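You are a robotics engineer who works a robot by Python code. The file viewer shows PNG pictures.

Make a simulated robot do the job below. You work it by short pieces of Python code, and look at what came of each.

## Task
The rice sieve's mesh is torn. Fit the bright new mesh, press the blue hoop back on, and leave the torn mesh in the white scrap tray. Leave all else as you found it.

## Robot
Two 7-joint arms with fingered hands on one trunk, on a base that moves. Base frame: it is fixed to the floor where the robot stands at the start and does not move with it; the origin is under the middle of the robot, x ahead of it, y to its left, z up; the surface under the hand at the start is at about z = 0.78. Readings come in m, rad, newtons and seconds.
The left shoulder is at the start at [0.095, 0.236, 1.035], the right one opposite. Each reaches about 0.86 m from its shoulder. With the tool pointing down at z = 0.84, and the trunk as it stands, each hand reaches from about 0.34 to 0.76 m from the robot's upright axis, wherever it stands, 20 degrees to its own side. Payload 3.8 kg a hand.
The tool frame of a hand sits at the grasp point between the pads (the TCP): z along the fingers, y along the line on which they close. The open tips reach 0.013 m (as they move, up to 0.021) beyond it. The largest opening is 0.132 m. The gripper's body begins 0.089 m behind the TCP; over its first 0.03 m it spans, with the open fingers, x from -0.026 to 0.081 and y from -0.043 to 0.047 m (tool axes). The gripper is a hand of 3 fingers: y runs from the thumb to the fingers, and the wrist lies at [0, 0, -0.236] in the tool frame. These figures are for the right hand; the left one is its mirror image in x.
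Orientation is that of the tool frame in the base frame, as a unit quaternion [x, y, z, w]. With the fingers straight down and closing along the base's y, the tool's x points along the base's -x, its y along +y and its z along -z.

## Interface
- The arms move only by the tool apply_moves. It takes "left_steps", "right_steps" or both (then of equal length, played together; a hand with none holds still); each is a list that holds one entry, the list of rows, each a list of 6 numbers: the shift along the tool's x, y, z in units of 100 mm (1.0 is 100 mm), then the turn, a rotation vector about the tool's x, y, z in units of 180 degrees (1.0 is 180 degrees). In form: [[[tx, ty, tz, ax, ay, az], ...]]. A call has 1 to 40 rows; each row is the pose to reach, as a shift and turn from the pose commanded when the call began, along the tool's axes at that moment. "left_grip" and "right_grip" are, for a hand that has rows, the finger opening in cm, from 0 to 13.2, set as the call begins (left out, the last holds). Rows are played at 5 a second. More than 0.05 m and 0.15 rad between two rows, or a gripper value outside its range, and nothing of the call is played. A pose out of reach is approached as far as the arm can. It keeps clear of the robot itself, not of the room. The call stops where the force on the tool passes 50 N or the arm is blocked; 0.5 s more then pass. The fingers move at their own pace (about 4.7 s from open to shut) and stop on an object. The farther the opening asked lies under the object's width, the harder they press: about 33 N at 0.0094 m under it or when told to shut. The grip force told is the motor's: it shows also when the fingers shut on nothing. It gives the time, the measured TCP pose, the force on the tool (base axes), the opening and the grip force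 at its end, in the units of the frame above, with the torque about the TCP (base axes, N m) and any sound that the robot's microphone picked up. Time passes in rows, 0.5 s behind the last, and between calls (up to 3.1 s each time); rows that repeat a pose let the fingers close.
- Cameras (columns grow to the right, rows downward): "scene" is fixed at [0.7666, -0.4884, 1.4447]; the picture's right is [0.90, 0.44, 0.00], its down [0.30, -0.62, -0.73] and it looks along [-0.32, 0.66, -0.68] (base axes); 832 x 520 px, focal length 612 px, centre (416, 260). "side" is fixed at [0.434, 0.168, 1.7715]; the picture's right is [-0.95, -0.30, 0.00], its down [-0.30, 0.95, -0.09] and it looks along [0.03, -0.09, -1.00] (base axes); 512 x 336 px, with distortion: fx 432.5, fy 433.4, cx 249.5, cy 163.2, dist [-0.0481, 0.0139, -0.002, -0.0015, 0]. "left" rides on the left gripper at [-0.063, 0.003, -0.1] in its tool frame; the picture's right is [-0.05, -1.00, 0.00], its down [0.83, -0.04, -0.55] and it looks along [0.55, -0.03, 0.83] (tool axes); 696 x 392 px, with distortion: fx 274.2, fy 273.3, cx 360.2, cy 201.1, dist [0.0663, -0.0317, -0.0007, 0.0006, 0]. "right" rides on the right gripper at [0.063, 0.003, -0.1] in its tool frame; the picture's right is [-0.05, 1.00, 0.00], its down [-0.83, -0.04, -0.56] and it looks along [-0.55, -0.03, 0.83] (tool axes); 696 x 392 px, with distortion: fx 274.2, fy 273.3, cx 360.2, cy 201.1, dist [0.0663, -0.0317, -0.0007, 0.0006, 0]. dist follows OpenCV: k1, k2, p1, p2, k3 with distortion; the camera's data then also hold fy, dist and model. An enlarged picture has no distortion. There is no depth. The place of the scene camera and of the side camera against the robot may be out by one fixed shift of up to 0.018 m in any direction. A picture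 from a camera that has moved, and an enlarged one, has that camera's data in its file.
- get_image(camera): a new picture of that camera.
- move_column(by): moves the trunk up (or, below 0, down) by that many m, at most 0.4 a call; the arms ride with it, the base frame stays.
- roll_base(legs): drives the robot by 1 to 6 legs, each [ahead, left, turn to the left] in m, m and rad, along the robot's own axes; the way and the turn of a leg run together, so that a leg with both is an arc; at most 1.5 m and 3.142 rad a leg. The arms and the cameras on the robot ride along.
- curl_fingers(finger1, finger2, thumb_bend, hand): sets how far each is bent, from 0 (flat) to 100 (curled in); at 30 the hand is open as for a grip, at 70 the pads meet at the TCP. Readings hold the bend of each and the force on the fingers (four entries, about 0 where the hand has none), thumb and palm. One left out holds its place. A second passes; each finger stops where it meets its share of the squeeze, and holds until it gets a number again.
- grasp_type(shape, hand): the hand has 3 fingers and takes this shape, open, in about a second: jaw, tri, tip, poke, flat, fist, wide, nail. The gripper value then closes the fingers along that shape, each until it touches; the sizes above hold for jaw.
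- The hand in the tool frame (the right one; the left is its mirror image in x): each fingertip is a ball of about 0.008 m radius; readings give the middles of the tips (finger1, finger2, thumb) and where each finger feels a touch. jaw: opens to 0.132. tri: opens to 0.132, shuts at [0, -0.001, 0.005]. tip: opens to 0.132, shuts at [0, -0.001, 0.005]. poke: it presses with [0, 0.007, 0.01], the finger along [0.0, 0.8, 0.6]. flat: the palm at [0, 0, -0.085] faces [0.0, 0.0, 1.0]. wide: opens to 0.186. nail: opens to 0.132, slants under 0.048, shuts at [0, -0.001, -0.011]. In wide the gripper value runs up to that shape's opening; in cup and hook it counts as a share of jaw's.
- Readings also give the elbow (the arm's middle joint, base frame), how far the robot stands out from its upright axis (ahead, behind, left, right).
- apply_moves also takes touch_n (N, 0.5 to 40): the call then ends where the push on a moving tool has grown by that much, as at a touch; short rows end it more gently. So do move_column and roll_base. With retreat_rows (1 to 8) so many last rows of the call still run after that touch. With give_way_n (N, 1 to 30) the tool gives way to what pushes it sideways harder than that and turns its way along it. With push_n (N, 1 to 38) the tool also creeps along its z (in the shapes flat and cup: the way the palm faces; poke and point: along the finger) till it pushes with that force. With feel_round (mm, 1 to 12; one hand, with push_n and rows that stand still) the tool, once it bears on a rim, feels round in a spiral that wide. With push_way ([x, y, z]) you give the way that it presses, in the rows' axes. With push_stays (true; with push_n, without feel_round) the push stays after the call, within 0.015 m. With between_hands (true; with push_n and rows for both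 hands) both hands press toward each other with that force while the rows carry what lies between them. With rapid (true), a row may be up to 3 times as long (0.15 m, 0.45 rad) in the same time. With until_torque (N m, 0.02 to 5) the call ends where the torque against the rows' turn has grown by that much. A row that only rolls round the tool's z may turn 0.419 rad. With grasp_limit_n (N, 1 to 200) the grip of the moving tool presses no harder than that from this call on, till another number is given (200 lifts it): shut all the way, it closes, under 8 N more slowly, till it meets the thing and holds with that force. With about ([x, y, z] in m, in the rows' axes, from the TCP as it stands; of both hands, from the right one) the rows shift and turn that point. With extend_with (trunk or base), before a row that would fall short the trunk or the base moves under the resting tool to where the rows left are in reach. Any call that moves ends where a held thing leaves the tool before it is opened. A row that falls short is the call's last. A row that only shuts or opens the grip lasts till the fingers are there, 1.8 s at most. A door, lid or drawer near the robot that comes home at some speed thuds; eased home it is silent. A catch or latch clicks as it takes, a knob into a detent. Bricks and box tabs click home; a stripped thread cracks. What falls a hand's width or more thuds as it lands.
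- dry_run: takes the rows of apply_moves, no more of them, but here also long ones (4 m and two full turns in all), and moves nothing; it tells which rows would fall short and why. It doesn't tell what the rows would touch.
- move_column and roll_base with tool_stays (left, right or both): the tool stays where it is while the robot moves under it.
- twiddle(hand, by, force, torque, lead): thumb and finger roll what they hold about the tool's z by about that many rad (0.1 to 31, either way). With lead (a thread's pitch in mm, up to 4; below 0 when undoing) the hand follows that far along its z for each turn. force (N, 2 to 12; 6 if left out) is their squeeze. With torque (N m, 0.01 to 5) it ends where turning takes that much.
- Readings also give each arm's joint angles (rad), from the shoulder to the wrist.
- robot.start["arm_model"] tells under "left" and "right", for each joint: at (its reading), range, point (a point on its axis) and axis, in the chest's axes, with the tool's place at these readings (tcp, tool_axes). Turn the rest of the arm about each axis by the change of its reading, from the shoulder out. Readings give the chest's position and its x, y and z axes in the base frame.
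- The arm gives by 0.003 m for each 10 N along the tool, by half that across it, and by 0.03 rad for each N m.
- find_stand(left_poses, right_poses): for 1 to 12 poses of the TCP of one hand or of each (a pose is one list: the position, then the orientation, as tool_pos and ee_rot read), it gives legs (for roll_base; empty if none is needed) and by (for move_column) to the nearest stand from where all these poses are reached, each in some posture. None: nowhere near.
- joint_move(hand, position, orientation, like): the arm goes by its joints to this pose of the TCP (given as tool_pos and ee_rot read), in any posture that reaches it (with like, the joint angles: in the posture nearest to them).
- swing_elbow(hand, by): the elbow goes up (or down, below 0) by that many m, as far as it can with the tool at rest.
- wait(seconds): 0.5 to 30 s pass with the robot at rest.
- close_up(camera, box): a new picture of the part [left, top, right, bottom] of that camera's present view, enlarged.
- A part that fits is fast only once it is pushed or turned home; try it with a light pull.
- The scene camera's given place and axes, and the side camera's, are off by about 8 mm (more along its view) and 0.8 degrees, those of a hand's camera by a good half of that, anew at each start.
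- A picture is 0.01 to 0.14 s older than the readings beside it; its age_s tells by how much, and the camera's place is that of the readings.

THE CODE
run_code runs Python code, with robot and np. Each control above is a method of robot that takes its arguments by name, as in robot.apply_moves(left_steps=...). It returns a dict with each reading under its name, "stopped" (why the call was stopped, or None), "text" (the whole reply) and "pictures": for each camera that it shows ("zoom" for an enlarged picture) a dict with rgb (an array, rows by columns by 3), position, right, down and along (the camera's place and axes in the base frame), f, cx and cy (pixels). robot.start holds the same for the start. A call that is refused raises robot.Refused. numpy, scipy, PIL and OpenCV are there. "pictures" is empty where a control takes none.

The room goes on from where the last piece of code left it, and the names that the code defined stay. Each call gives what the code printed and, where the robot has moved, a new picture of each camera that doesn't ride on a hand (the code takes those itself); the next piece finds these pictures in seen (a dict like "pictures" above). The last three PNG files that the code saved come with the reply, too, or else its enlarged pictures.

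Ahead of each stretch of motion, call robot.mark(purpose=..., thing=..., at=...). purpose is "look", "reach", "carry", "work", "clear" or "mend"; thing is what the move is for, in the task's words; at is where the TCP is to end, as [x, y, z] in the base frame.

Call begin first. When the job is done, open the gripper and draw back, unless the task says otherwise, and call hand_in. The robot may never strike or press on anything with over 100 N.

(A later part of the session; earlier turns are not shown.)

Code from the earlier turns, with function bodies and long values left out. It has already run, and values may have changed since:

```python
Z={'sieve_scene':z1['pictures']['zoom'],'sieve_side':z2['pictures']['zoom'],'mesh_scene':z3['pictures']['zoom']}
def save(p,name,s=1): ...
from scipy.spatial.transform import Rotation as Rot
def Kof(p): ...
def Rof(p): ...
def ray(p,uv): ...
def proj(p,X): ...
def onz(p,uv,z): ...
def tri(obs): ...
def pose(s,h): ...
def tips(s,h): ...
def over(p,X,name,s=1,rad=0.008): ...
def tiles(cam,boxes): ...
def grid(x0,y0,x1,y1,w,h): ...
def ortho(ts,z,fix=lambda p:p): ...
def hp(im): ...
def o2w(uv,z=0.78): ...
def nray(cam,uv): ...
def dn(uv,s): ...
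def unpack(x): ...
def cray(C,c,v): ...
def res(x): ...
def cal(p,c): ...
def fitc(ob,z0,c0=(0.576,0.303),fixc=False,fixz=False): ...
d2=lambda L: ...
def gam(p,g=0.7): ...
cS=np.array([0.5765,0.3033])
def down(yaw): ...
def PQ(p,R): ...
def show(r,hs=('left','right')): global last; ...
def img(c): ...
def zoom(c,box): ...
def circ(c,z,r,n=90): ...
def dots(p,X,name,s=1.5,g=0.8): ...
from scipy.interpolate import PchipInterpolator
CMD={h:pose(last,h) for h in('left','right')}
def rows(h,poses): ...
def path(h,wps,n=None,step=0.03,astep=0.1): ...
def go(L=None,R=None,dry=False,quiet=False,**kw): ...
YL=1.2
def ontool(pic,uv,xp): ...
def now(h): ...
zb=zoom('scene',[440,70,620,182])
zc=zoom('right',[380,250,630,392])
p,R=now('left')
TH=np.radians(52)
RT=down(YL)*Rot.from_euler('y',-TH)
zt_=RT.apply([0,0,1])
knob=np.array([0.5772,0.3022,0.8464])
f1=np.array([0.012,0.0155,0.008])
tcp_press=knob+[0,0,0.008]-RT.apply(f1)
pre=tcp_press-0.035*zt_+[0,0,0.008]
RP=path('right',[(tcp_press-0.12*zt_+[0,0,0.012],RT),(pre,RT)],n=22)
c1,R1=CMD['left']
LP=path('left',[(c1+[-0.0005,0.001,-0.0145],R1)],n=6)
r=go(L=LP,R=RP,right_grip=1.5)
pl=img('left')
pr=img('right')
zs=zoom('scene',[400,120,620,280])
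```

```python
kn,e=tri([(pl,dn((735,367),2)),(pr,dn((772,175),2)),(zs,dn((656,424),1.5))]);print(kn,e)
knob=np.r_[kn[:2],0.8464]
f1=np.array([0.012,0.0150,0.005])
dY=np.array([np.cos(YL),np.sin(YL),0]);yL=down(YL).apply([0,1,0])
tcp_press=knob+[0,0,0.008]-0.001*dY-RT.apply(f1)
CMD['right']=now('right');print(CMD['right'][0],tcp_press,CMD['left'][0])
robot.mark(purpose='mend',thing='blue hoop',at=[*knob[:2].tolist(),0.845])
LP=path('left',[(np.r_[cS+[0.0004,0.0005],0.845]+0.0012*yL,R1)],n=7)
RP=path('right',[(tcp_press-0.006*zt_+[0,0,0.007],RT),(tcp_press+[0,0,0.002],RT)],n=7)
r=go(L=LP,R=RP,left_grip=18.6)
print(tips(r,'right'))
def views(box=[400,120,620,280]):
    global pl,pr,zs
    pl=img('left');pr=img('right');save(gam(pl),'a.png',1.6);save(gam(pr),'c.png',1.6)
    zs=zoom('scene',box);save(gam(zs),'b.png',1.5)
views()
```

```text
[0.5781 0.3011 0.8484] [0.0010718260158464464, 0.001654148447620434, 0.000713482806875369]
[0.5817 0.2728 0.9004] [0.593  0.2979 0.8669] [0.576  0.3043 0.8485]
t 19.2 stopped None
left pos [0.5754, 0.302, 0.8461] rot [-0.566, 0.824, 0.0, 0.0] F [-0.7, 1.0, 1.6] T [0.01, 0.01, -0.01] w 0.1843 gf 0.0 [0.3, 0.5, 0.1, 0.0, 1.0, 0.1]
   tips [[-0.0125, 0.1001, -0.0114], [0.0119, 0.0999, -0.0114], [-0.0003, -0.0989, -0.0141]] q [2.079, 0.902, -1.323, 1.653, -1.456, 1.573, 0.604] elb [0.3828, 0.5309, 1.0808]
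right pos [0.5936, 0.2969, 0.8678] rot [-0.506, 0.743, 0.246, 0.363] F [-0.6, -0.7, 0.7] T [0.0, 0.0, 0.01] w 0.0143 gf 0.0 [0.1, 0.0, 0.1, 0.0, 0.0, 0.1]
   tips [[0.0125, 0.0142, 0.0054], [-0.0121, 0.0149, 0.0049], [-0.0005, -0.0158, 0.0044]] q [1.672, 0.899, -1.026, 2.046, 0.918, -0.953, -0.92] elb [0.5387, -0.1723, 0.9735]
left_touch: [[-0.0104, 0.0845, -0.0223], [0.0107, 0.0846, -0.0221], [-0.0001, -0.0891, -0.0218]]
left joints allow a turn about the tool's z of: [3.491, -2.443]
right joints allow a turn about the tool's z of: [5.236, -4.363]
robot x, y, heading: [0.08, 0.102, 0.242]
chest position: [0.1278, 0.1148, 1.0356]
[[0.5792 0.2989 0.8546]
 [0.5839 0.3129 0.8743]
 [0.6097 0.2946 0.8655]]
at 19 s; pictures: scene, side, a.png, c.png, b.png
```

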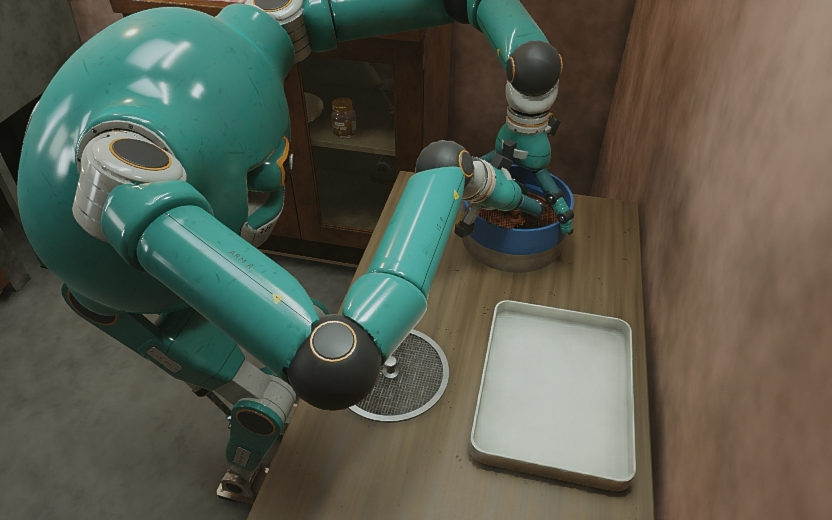

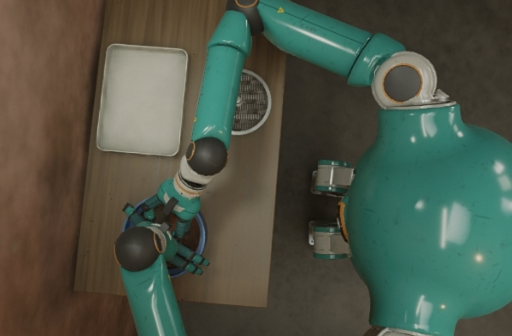

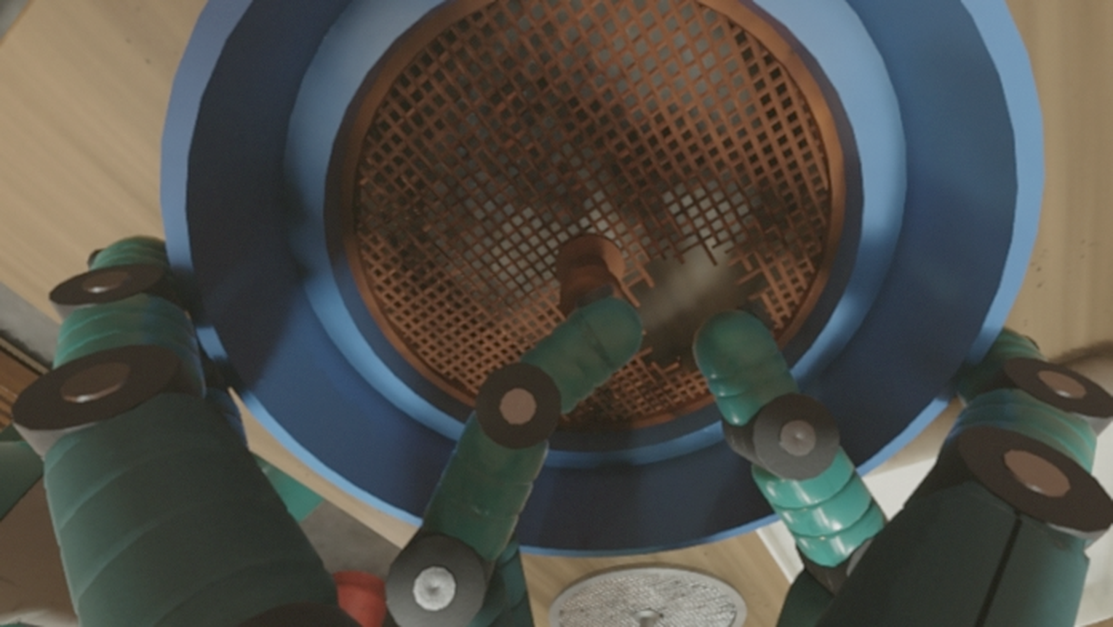

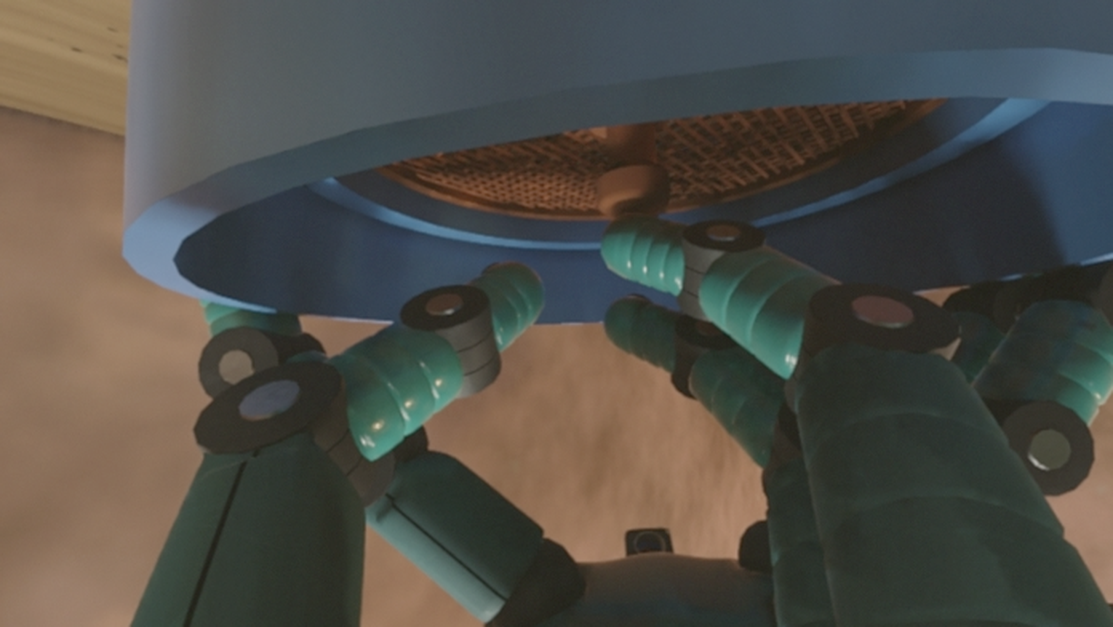

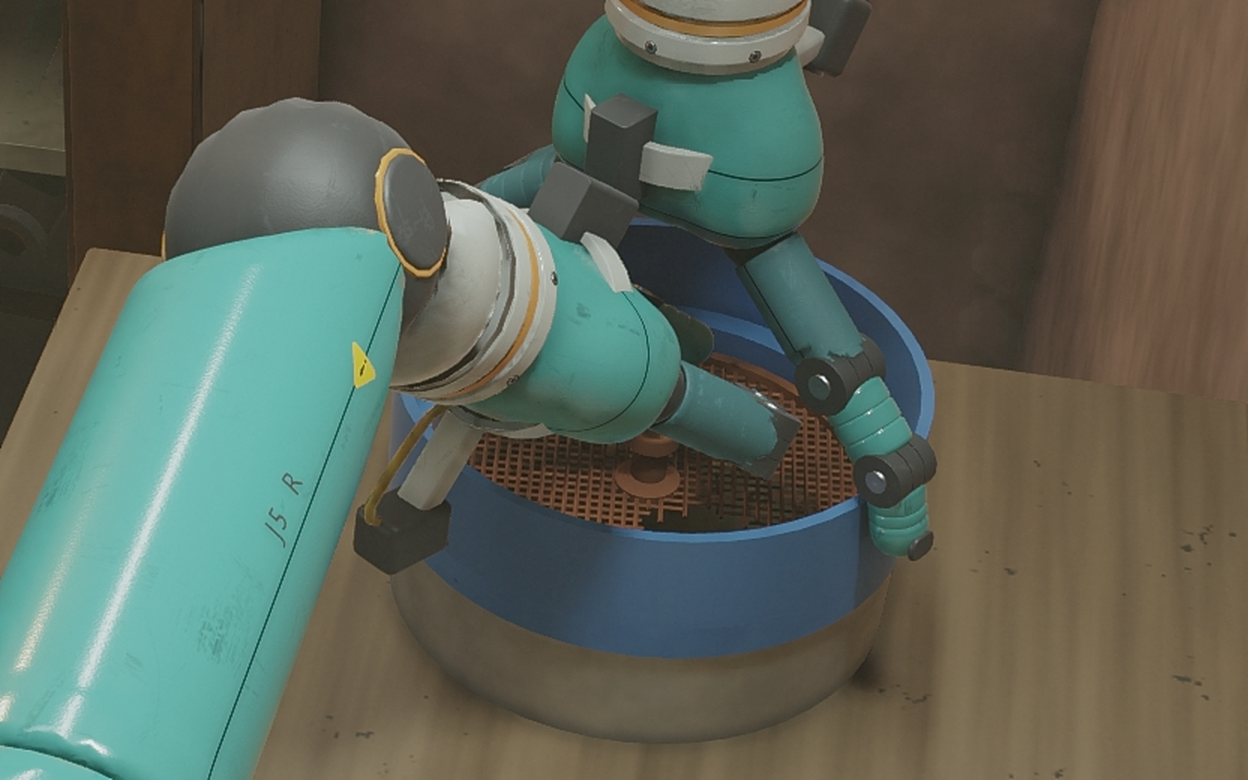

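```python
c2,R2=CMD['right']
robot.mark(purpose='work',thing='blue hoop',at=CMD['left'][0].tolist())
r=go(L=[CMD['left']]*4,R=[(c2+[-0.0007,0.0012,-d],R2) for d in(0.002,0.004,0.006,0.007)],left_grip=15.0)
print(tips(r,'right'));views()
```

```text
t 20.2 stopped None
left pos [0.5768, 0.3036, 0.8486] rot [-0.566, 0.824, -0.001, 0.001] F [3.3, -0.5, 5.8] T [0.0, 0.0, -0.02] w 0.1791 gf 33.3 [13.7, 16.7, 0.0, 0.1, 33.7, 0.0]
   tips [[-0.0116, 0.0956, -0.0081], [0.0124, 0.0951, -0.0084], [-0.0002, -0.0964, -0.0105]] q [2.08, 0.902, -1.321, 1.651, -1.454, 1.574, 0.602] elb [0.3828, 0.5309, 1.0808]
right pos [0.5916, 0.2989, 0.867] rot [-0.505, 0.741, 0.251, 0.366] F [-0.2, 1.1, 8.4] T [0.07, 0.07, 0.0] w 0.0156 gf 0.1 [7.8, 0.0, 0.1, 0.0, 0.0, 0.0]
   tips [[0.0126, 0.0144, 0.0041], [-0.0121, 0.0149, 0.0049], [-0.0005, -0.0158, 0.0044]] q [1.663, 0.895, -1.026, 2.046, 0.904, -0.944, -0.916] elb [0.5406, -0.1684, 0.968]
left_touch: [[-0.011, 0.0851, -0.0204], [0.0109, 0.0853, -0.0206], [0.0004, -0.0878, -0.02]]
right_touch: [[0.0156, 0.0124, 0.0134], -, -]
left joints allow a turn about the tool's z of: [3.491, -2.443]
right joints allow a turn about the tool's z of: [5.236, -4.363]
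robot x, y, heading: [0.08, 0.1021, 0.242]
chest position: [0.1283, 0.1138, 1.0355]
[[0.5766 0.3001 0.8545]
 [0.5818 0.3148 0.8737]
 [0.6077 0.2967 0.8647]]
at 20 s; pictures: scene, side, a.png, c.png, b.png
```

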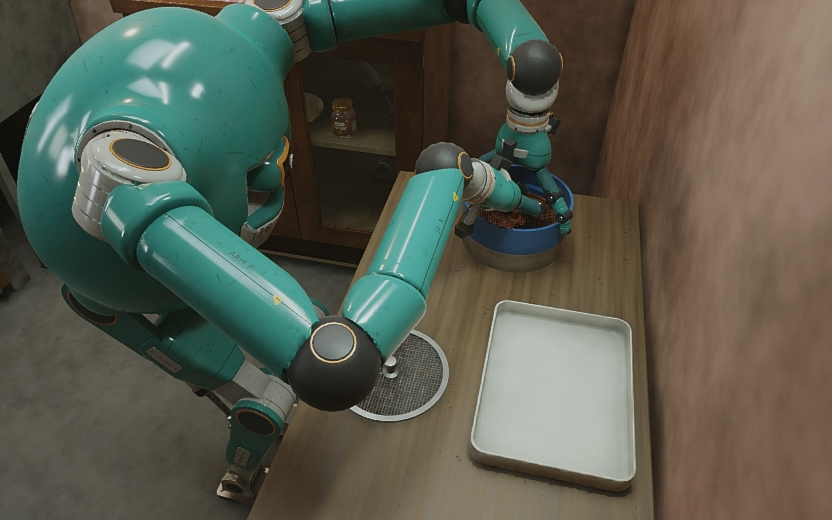

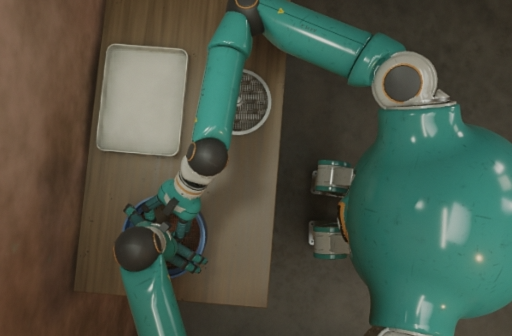

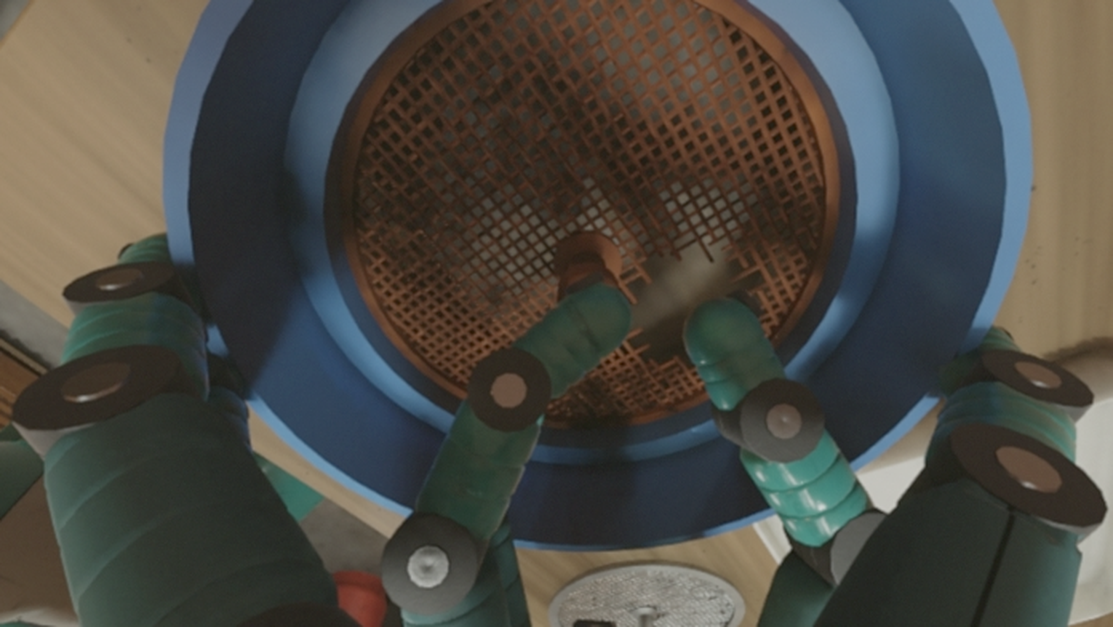

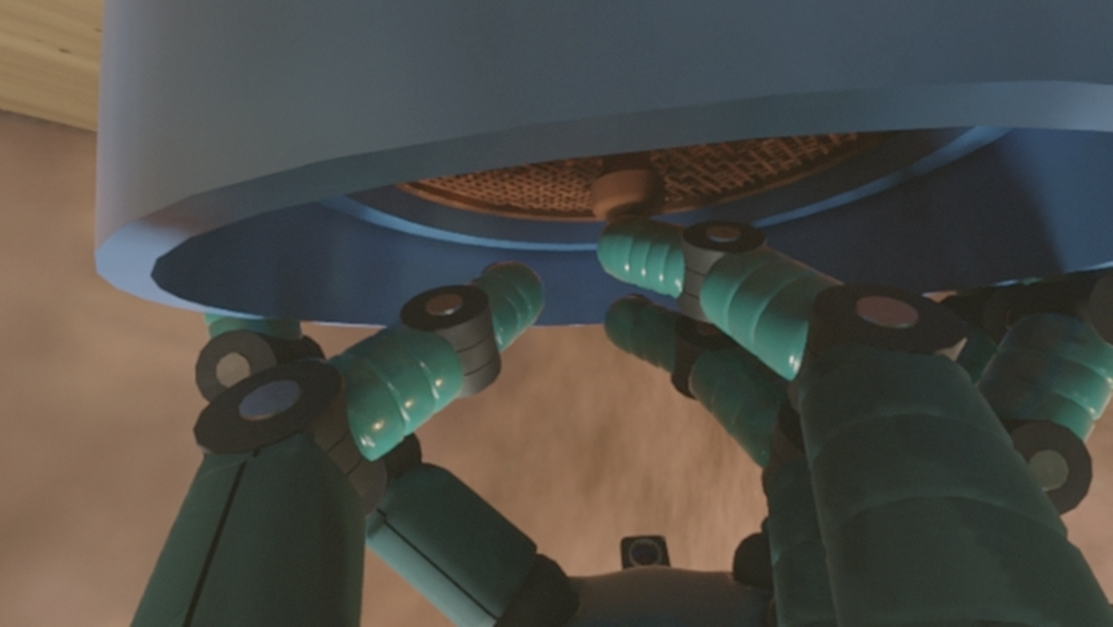

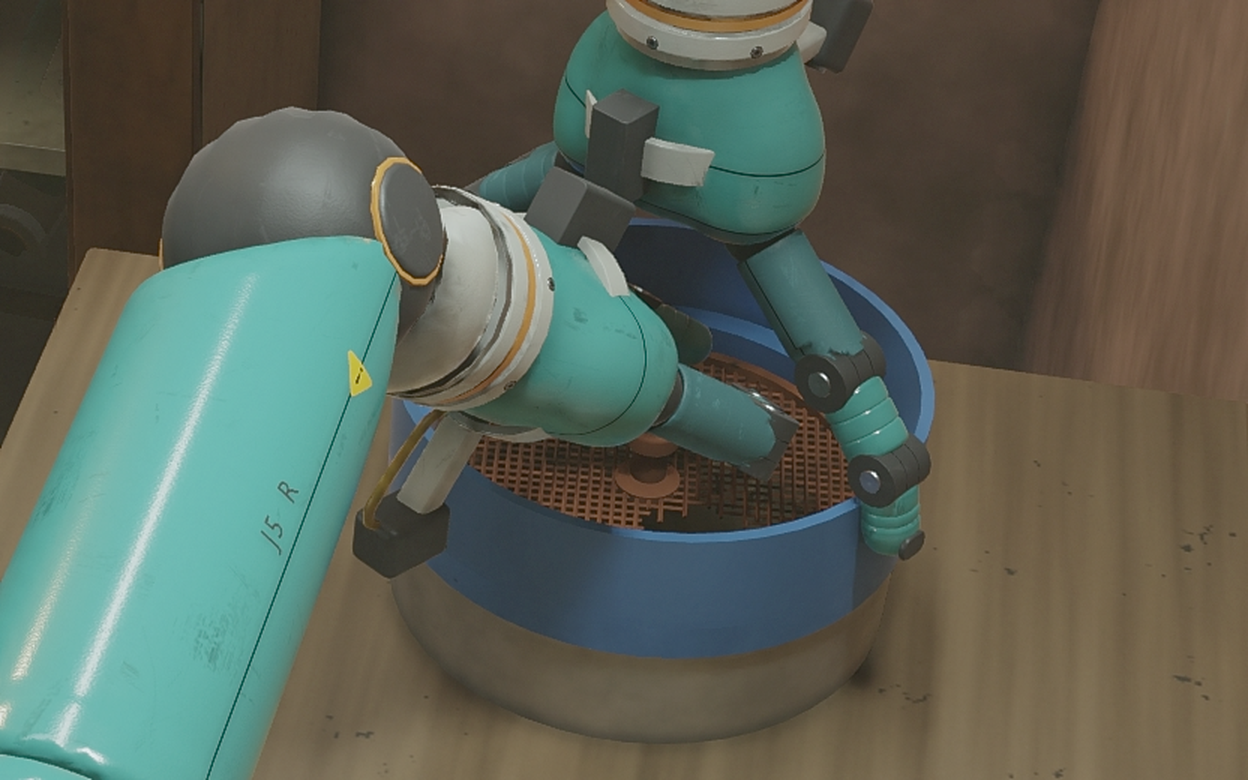

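```python
GP=now('left');G_L=pl
c0,R0=CMD['left'];c2,R2=CMD['right']
robot.mark(purpose='work',thing='blue hoop',at=(c0+[0,0,0.017]).tolist())
r=go(L=[(c0+[0,0,d],R0) for d in(0.004,0.008,0.011,0.014,0.017)],R=[(c2+[0,0,-d],R2) for d in(0.0015,0.003)])
print(tips(r,'right'));views()
```

```text
t 21.7 stopped None
left pos [0.5756, 0.3025, 0.8639] rot [-0.566, 0.824, 0.0, 0.0] F [0.5, 0.0, -1.9] T [-0.02, -0.01, 0.0] w 0.1796 gf 32.8 [14.6, 16.0, 0.0, 0.1, 32.2, 0.0]
   tips [[-0.0118, 0.0952, -0.0083], [0.0124, 0.0951, -0.0084], [-0.0002, -0.0964, -0.0105]] q [2.101, 0.908, -1.307, 1.646, -1.431, 1.6, 0.6] elb [0.3838, 0.5328, 1.0856]
right pos [0.5908, 0.2981, 0.868] rot [-0.503, 0.741, 0.251, 0.368] F [2.5, 0.1, 13.9] T [0.11, 0.1, -0.02] w 0.0142 gf 0.0 [13.9, 0.0, 0.1, 0.0, 0.0, 0.1]
   tips [[0.0118, 0.0142, 0.0052], [-0.0121, 0.0149, 0.0049], [-0.0005, -0.0158, 0.0044]] q [1.658, 0.897, -1.025, 2.051, 0.897, -0.941, -0.911] elb [0.5382, -0.1714, 0.9721]
left_touch: [[-0.0105, 0.0859, -0.0175], [0.0111, 0.0851, -0.0178], [0.0001, -0.088, -0.0188]]
right_touch: [[0.0161, 0.0115, 0.0141], -, -]
left joints allow a turn about the tool's z of: [3.491, -2.443]
right joints allow a turn about the tool's z of: [5.061, -4.363]
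robot x, y, heading: [0.08, 0.102, 0.242]
chest position: [0.1282, 0.1137, 1.0354]
heard: pop
[[0.5765 0.3006 0.8555]
 [0.5811 0.314  0.8747]
 [0.6069 0.2958 0.8657]]
at 22 s; pictures: scene, side, a.png, c.png, b.png
```

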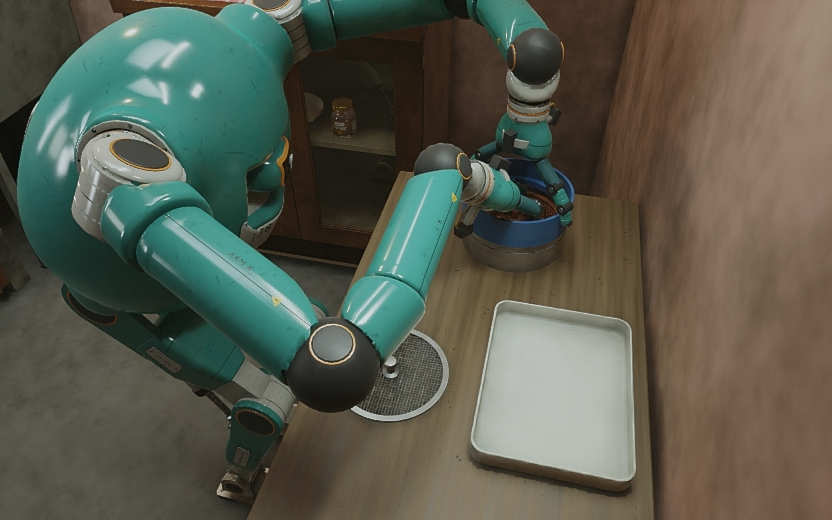

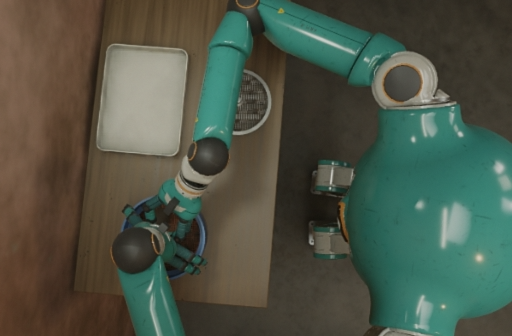

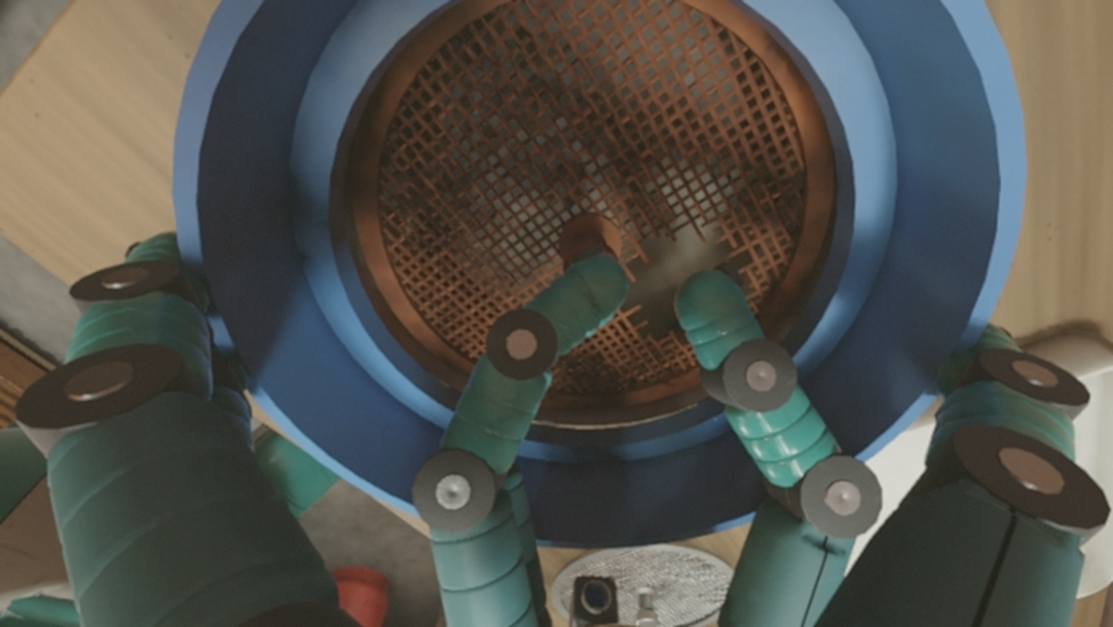

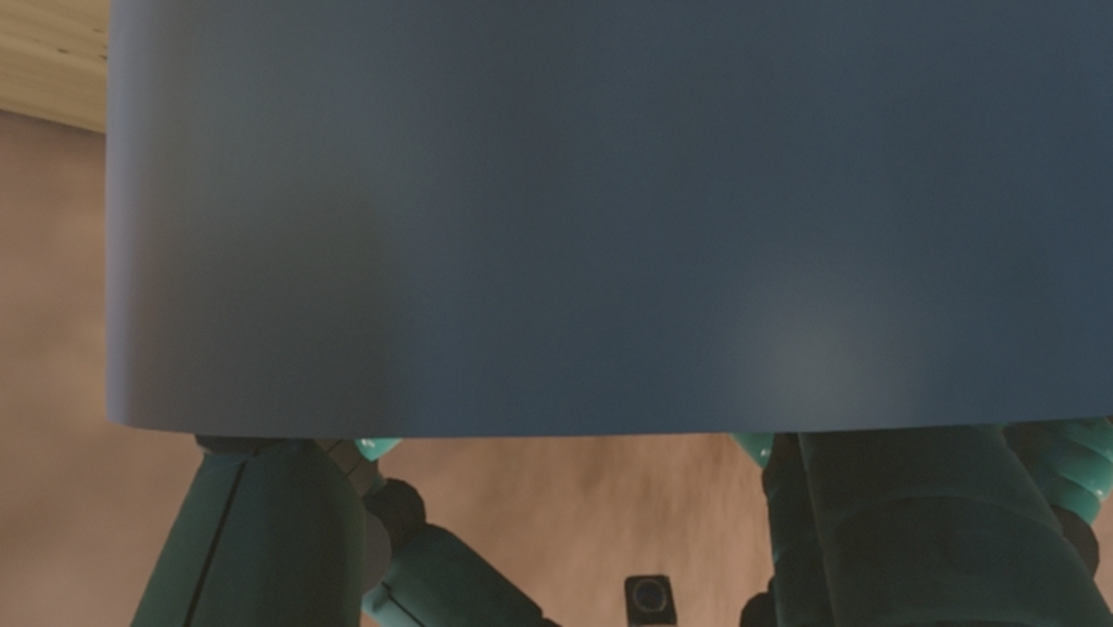

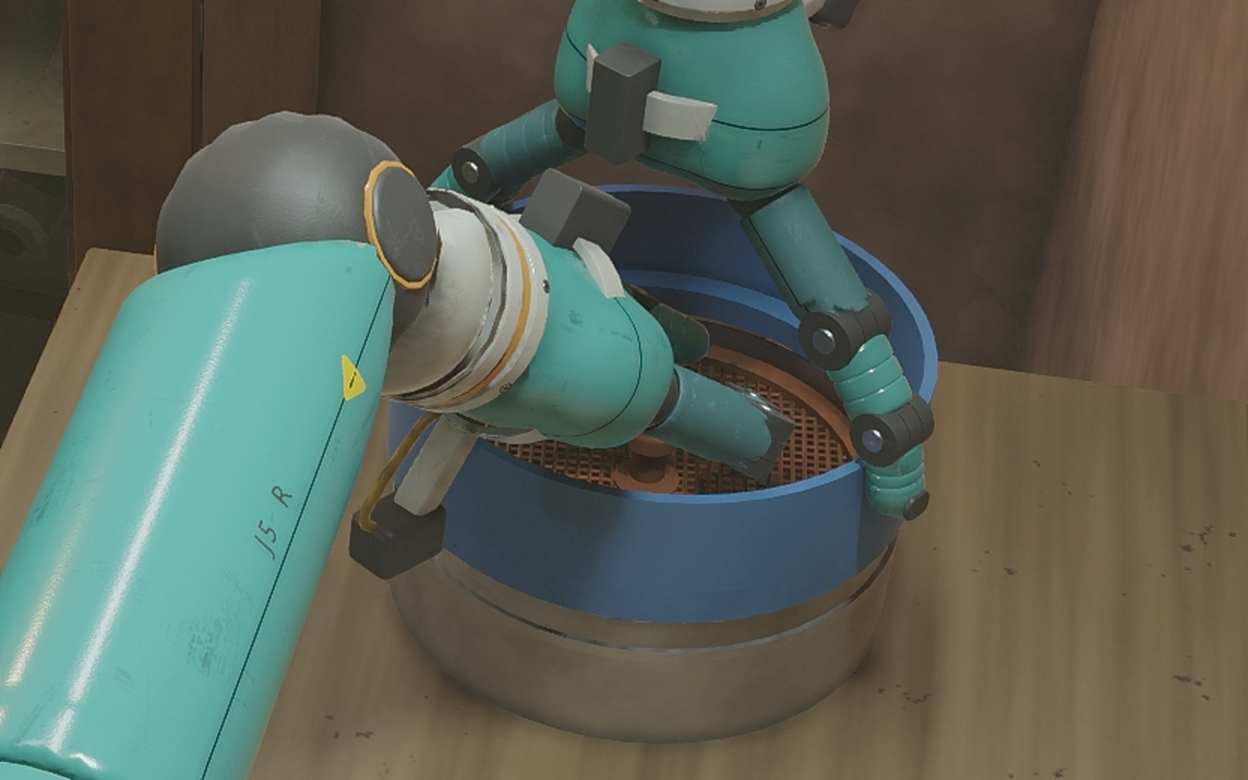

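```python
def keyed(h,keys):
    t=np.array([0]+[k[0] for k in keys],float);ps=np.array([CMD[h][0]]+[k[1] for k in keys],float);Rs=Rot.concatenate([CMD[h][1]]+[k[2] for k in keys])
    u=np.arange(1,int(t[-1])+1);rv=(CMD[h][1].inv()*Rs).as_rotvec()
    return [(p,CMD[h][1]*Rot.from_rotvec(v)) for p,v in zip(PchipInterpolator(t,ps)(u),PchipInterpolator(t,rv)(u))]
FREE_L=img('left');FREE_LP=now('left');print(FREE_LP[0],CMD['left'][0],CMD['right'][0])
c0,R0=CMD['left'];c2,R2=CMD['right']
park=np.array([0.388,0.320,0.828]);YP=0.8
LP=keyed('left',[(2,c0,R0),(7,c0+[0,0,0.034],R0),(10,c0+[-0.07,0.015,0.04],down(1.05)),(14,[0.398,0.321,0.892],down(YP+0.02)),(16,[0.388,0.320,0.862],down(YP)),(20,park,down(YP))])
back=c2+[0,0,0.017]-0.13*zt_
RP=keyed('right',[(2,c2+[0,0,0.016]-0.004*zt_,R2),(7,back,down(YL)*Rot.from_euler('y',-TH+0.06)),(10,back+[0.006,0,0],down(YL)*Rot.from_euler('y',-0.62)),(16,np.r_[cS,0.915]-0.03*dY,down(YL)*Rot.from_euler('y',-0.12)),(20,np.r_[cS,0.882],down(YL))])
for (a,Ra),(b,Rb) in zip(LP,RP):
    A=a+Ra.apply([[0,0,-z] for z in np.linspace(.09,.236,8)]);B=b+Rb.apply([[0,0,-z] for z in np.linspace(0,.236,12)])
    rim=circ(a,a[2]+0.018,0.0873);F=b+Rb.apply([[.012,y,z] for y,z in[(.03,.008),(.045,-.02),(.05,-.045),(.03,-.09)]]+[[0,-y,z] for y,z in[(.03,.008),(.045,-.02),(.05,-.045),(.03,-.09)]])
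    print(a,b,round(np.linalg.norm(A[:,None]-B,axis=2).min(),3),round(np.linalg.norm(rim[:,None]-F,axis=2).min(),3))
go(L=LP,R=RP,dry=True)
```

```text
[0.5746 0.3014 0.8639] [0.5758 0.3042 0.862 ] [0.5923 0.2991 0.8589]
[0.5758 0.3042 0.862 ] [0.592  0.2982 0.8672] 0.07 0.019
[0.5758 0.3042 0.862 ] [0.5911 0.2962 0.8774] 0.062 0.025
[0.5758 0.3042 0.8651] [0.5868 0.285  0.8927] 0.06 0.029
[0.5758 0.3042 0.8725] [0.5778 0.2618 0.9131] 0.065 0.032
[0.5758 0.3042 0.8819] [0.5674 0.235  0.9337] 0.079 0.026
[0.5758 0.3042 0.8906] [0.5588 0.2129 0.9496] 0.098 0.028
[0.5758 0.3042 0.896 ] [0.5552 0.2036 0.956 ] 0.107 0.032
[0.5632 0.3079 0.8989] [0.5565 0.2036 0.956 ] 0.11 0.029
[0.535  0.315  0.9011] [0.5591 0.2036 0.956 ] 0.119 0.029
[0.5058 0.3192 0.902 ] [0.5612 0.2036 0.956 ] 0.133 0.034
[0.4764 0.32   0.9013] [0.5621 0.2077 0.954 ] 0.146 0.04
[0.4433 0.3205 0.8993] [0.5628 0.2184 0.9487] 0.162 0.049
[0.4146 0.3209 0.8962] [0.5633 0.233  0.9411] 0.176 0.06
[0.398 0.321 0.892] [0.5639 0.249  0.9323] 0.182 0.064
[0.391  0.3205 0.8786] [0.5646 0.264  0.9233] 0.182 0.067
[0.388 0.32  0.862] [0.5656 0.2753 0.915 ] 0.182 0.07
[0.388  0.32   0.8512] [0.5674 0.2836 0.9073] 0.181 0.071
[0.388  0.32   0.8415] [0.5699 0.2912 0.8991] 0.183 0.072
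[0.388  0.32   0.8336] [0.5731 0.2977 0.8907] 0.186 0.074
[0.388 0.32  0.828] [0.5765 0.3033 0.882 ] 0.189 0.075
every row is in reach
left fingertips at the last pose, as now bent (base frame): [[0.328, 0.392, 0.836], [0.311, 0.375, 0.836], [0.457, 0.251, 0.84]]
right fingertips at the last pose, as now bent (base frame): [[0.559, 0.296, 0.877], [0.567, 0.318, 0.877], [0.591, 0.296, 0.878]]
at 22 s; pictures: scene, side
```

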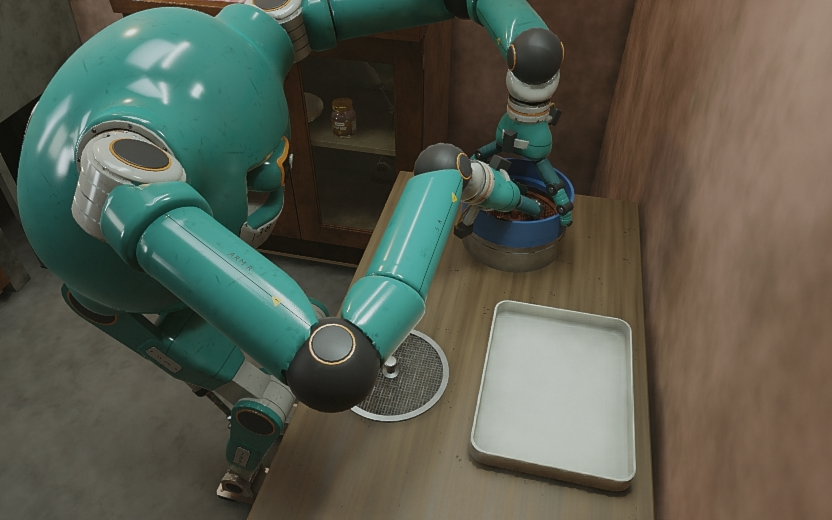

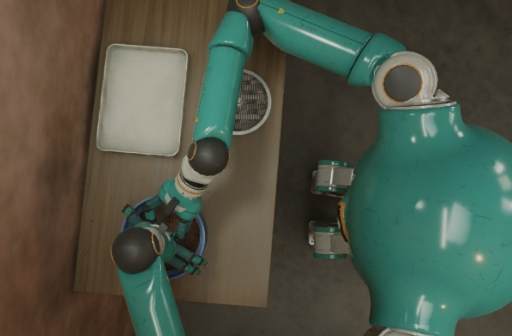

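```python
robot.mark(purpose='carry',thing='blue hoop',at=park.tolist())
r=go(L=LP,R=RP,grasp_limit_n=14)
views([340,110,620,290])
```

```text
t 23.2 stopped stopped in row 6 (left hand): the held thing left the tool; the commanded pose is now the measured one
left pos [0.5757, 0.3014, 0.8905] rot [-0.566, 0.824, 0.0, 0.0] F [0.4, -0.1, 0.4] T [0.0, 0.01, 0.04] w 0.1522 gf 8.4 [0.0, 0.0, 0.1, 0.0, 0.1, 0.0]
   tips [[-0.012, 0.0824, -0.0001], [0.0117, 0.0819, -0.0001], [-0.0006, -0.0864, -0.0027]] q [2.142, 0.909, -1.285, 1.627, -1.398, 1.646, 0.595] elb [0.3789, 0.5272, 1.0993]
right pos [0.5606, 0.2157, 0.9467] rot [-0.511, 0.748, 0.239, 0.349] F [-0.4, 0.9, 0.7] T [-0.02, 0.02, -0.02] w 0.0155 gf 0.0 [0.0, 0.0, 0.0, 0.1, 0.0, 0.0]
   tips [[0.0116, 0.0159, 0.0047], [-0.0121, 0.0149, 0.0049], [-0.0005, -0.0158, 0.0044]] q [1.744, 1.175, -0.869, 2.285, 1.22, -1.047, -0.923] elb [0.5227, -0.2423, 1.0329]
left joints allow a turn about the tool's z of: [3.491, -2.443]
right joints allow a turn about the tool's z of: [4.363, -2.094]
robot x, y, heading: [0.08, 0.102, 0.242]
chest position: [0.1285, 0.1136, 1.0354]
stopped in row 6 (left hand): the held thing left the tool; the commanded pose is now the measured one
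at 23 s; pictures: scene, side, a.png, c.png, b.png
```

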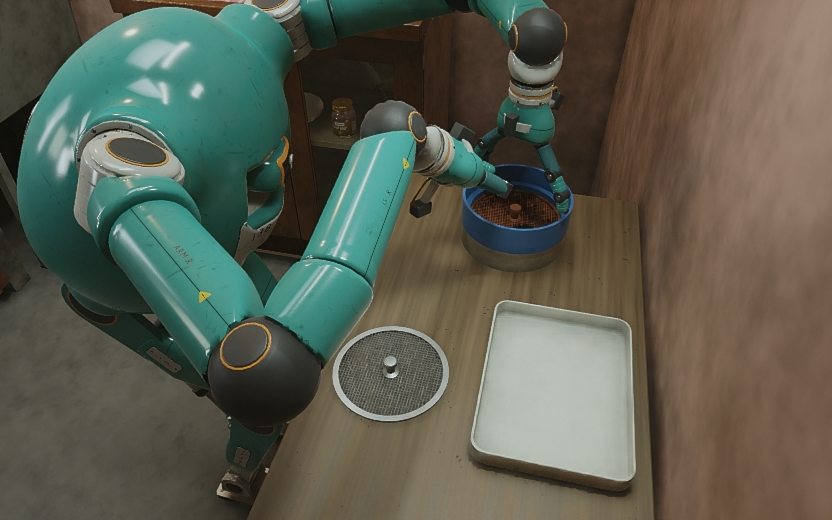

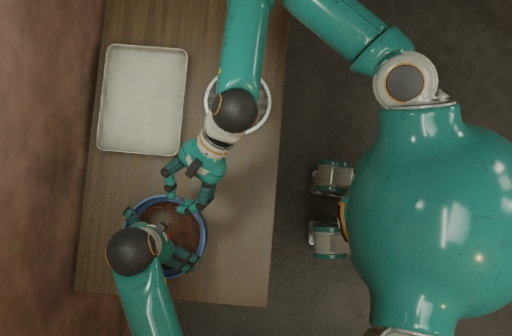

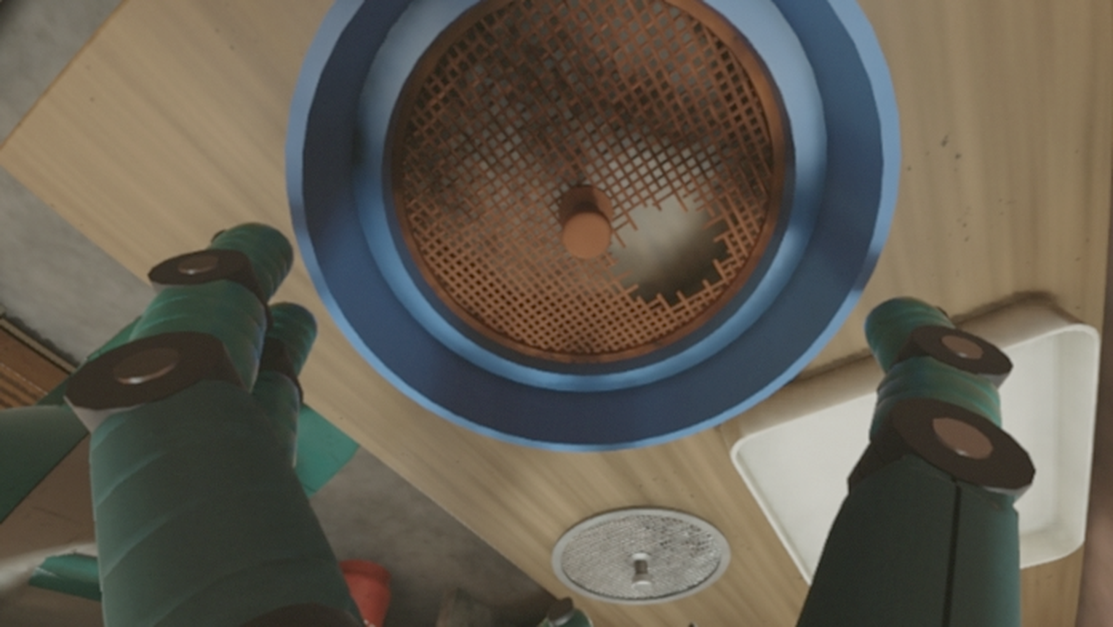

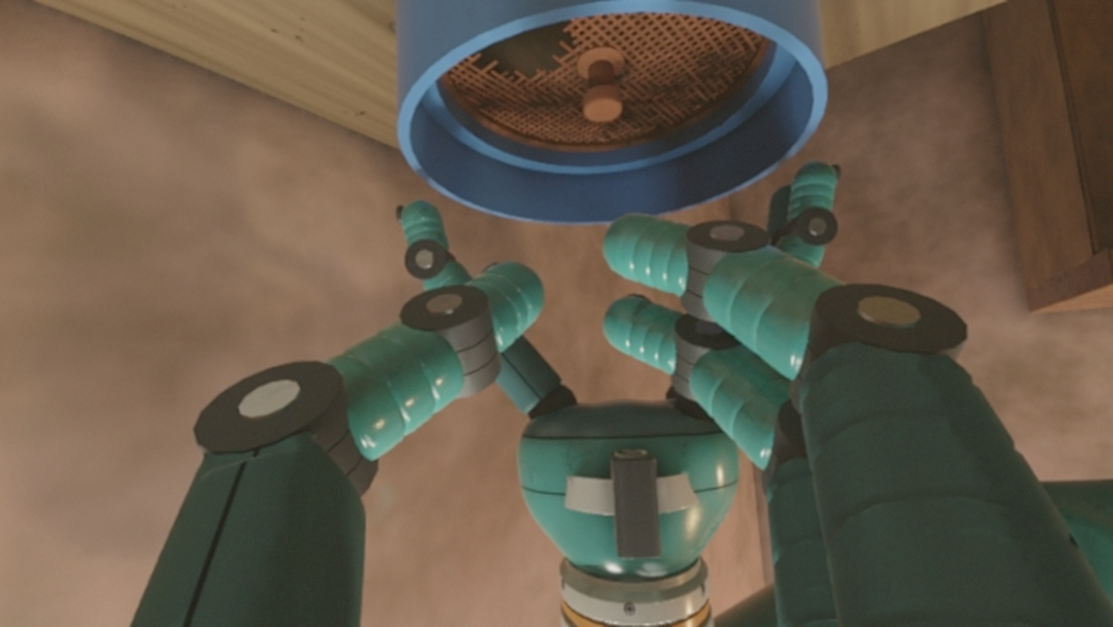

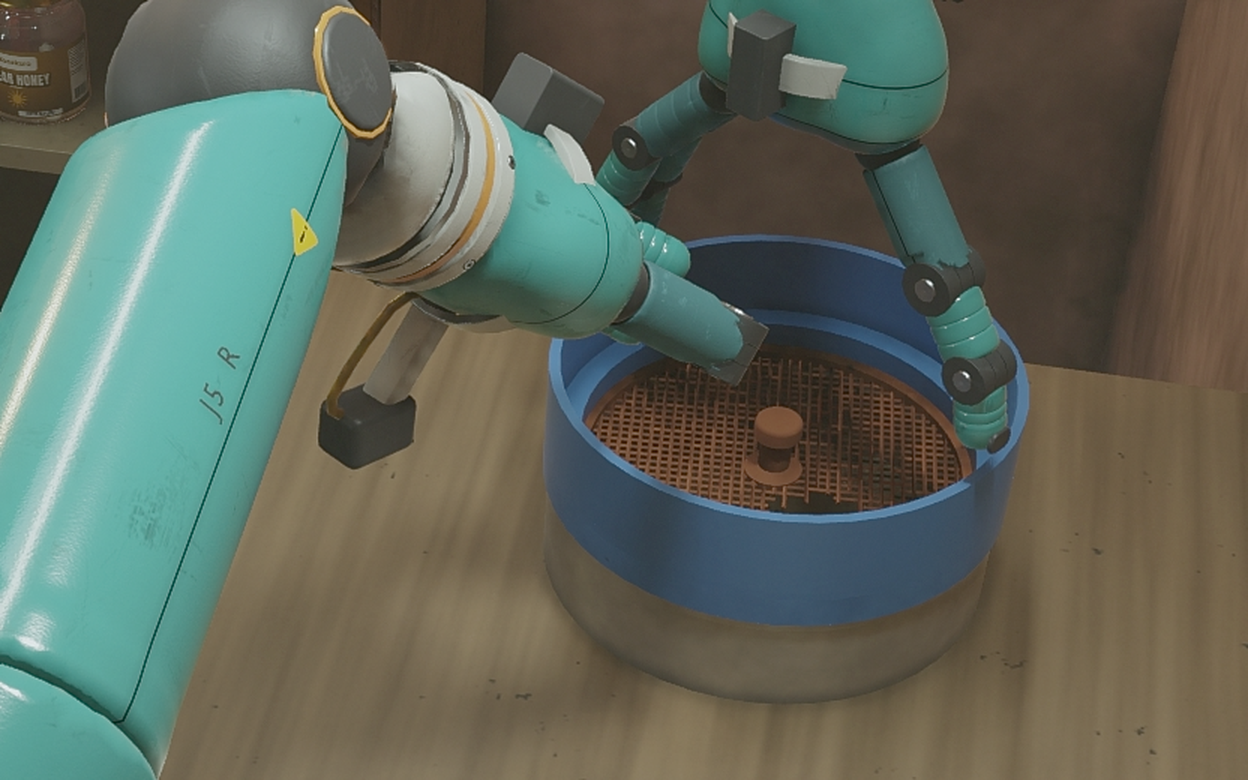

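```python
s2=zoom('scene',[440,150,600,280])
a=Z['sieve_scene']['rgb'];b=s2['rgb']
save(np.concatenate([gam({'rgb':a})[:,150:430],gam(s2)[:,430:700]],1),'a.png',2)
save(gam(s2),'b.png',1.5)
def blue(im): im=im.astype(float);return (im[...,2]-im[...,0])/(im.sum(2)+1)
def hoop_edge(p):
    B=blue(p['rgb']);out=[]
    for u in (240,300,360,420,480,540):
        col=B[:,u-2:u+3].mean(1);v=np.where(col[:470]>0.08)[0].max();out.append(round(float(v+(col[v]-0.08)/(col[v]-col[v+1])),1))
    return out
print(hoop_edge(Z['sieve_scene']),hoop_edge(s2))
print('px per mm', proj(s2,[[0.595,0.218,0.822],[0.595,0.218,0.823]]))
print(tri([(pl,dn((587,235),1.6)),(pr,dn((602,111),1.6)),(zs,dn((778,421),1.5))]))
print(last['text'][-400:])
```

```text
[366.1, 397.5, 413.2, 418.2, 411.6, 390.7] [363.2, 395.3, 411.9, 417.2, 411.4, 391.0]
px per mm [[362.9837 412.7874]
 [363.2457 410.8619]]
(array([0.5775, 0.3025, 0.8463]), [0.0003517032823391478, 0.00043148906401015423, 0.0006821770669663673])
out the tool's z of: [4.363, -2.094]
trunk travel left (down, up): [-0.336, 0.145]
robot x, y, heading: [0.08, 0.102, 0.242]
stands out: [0.614, 0.281, 0.402, 0.511]
chest position: [0.1285, 0.1136, 1.0354]
chest axes: [[0.8393, 0.2089, -0.502], [-0.2414, 0.9704, 0.0002], [0.4872, 0.121, 0.8649]]
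stopped in row 6 (left hand): the held thing left the tool; the commanded pose is now the measured one
at 23 s; pictures: a.png, b.png
```

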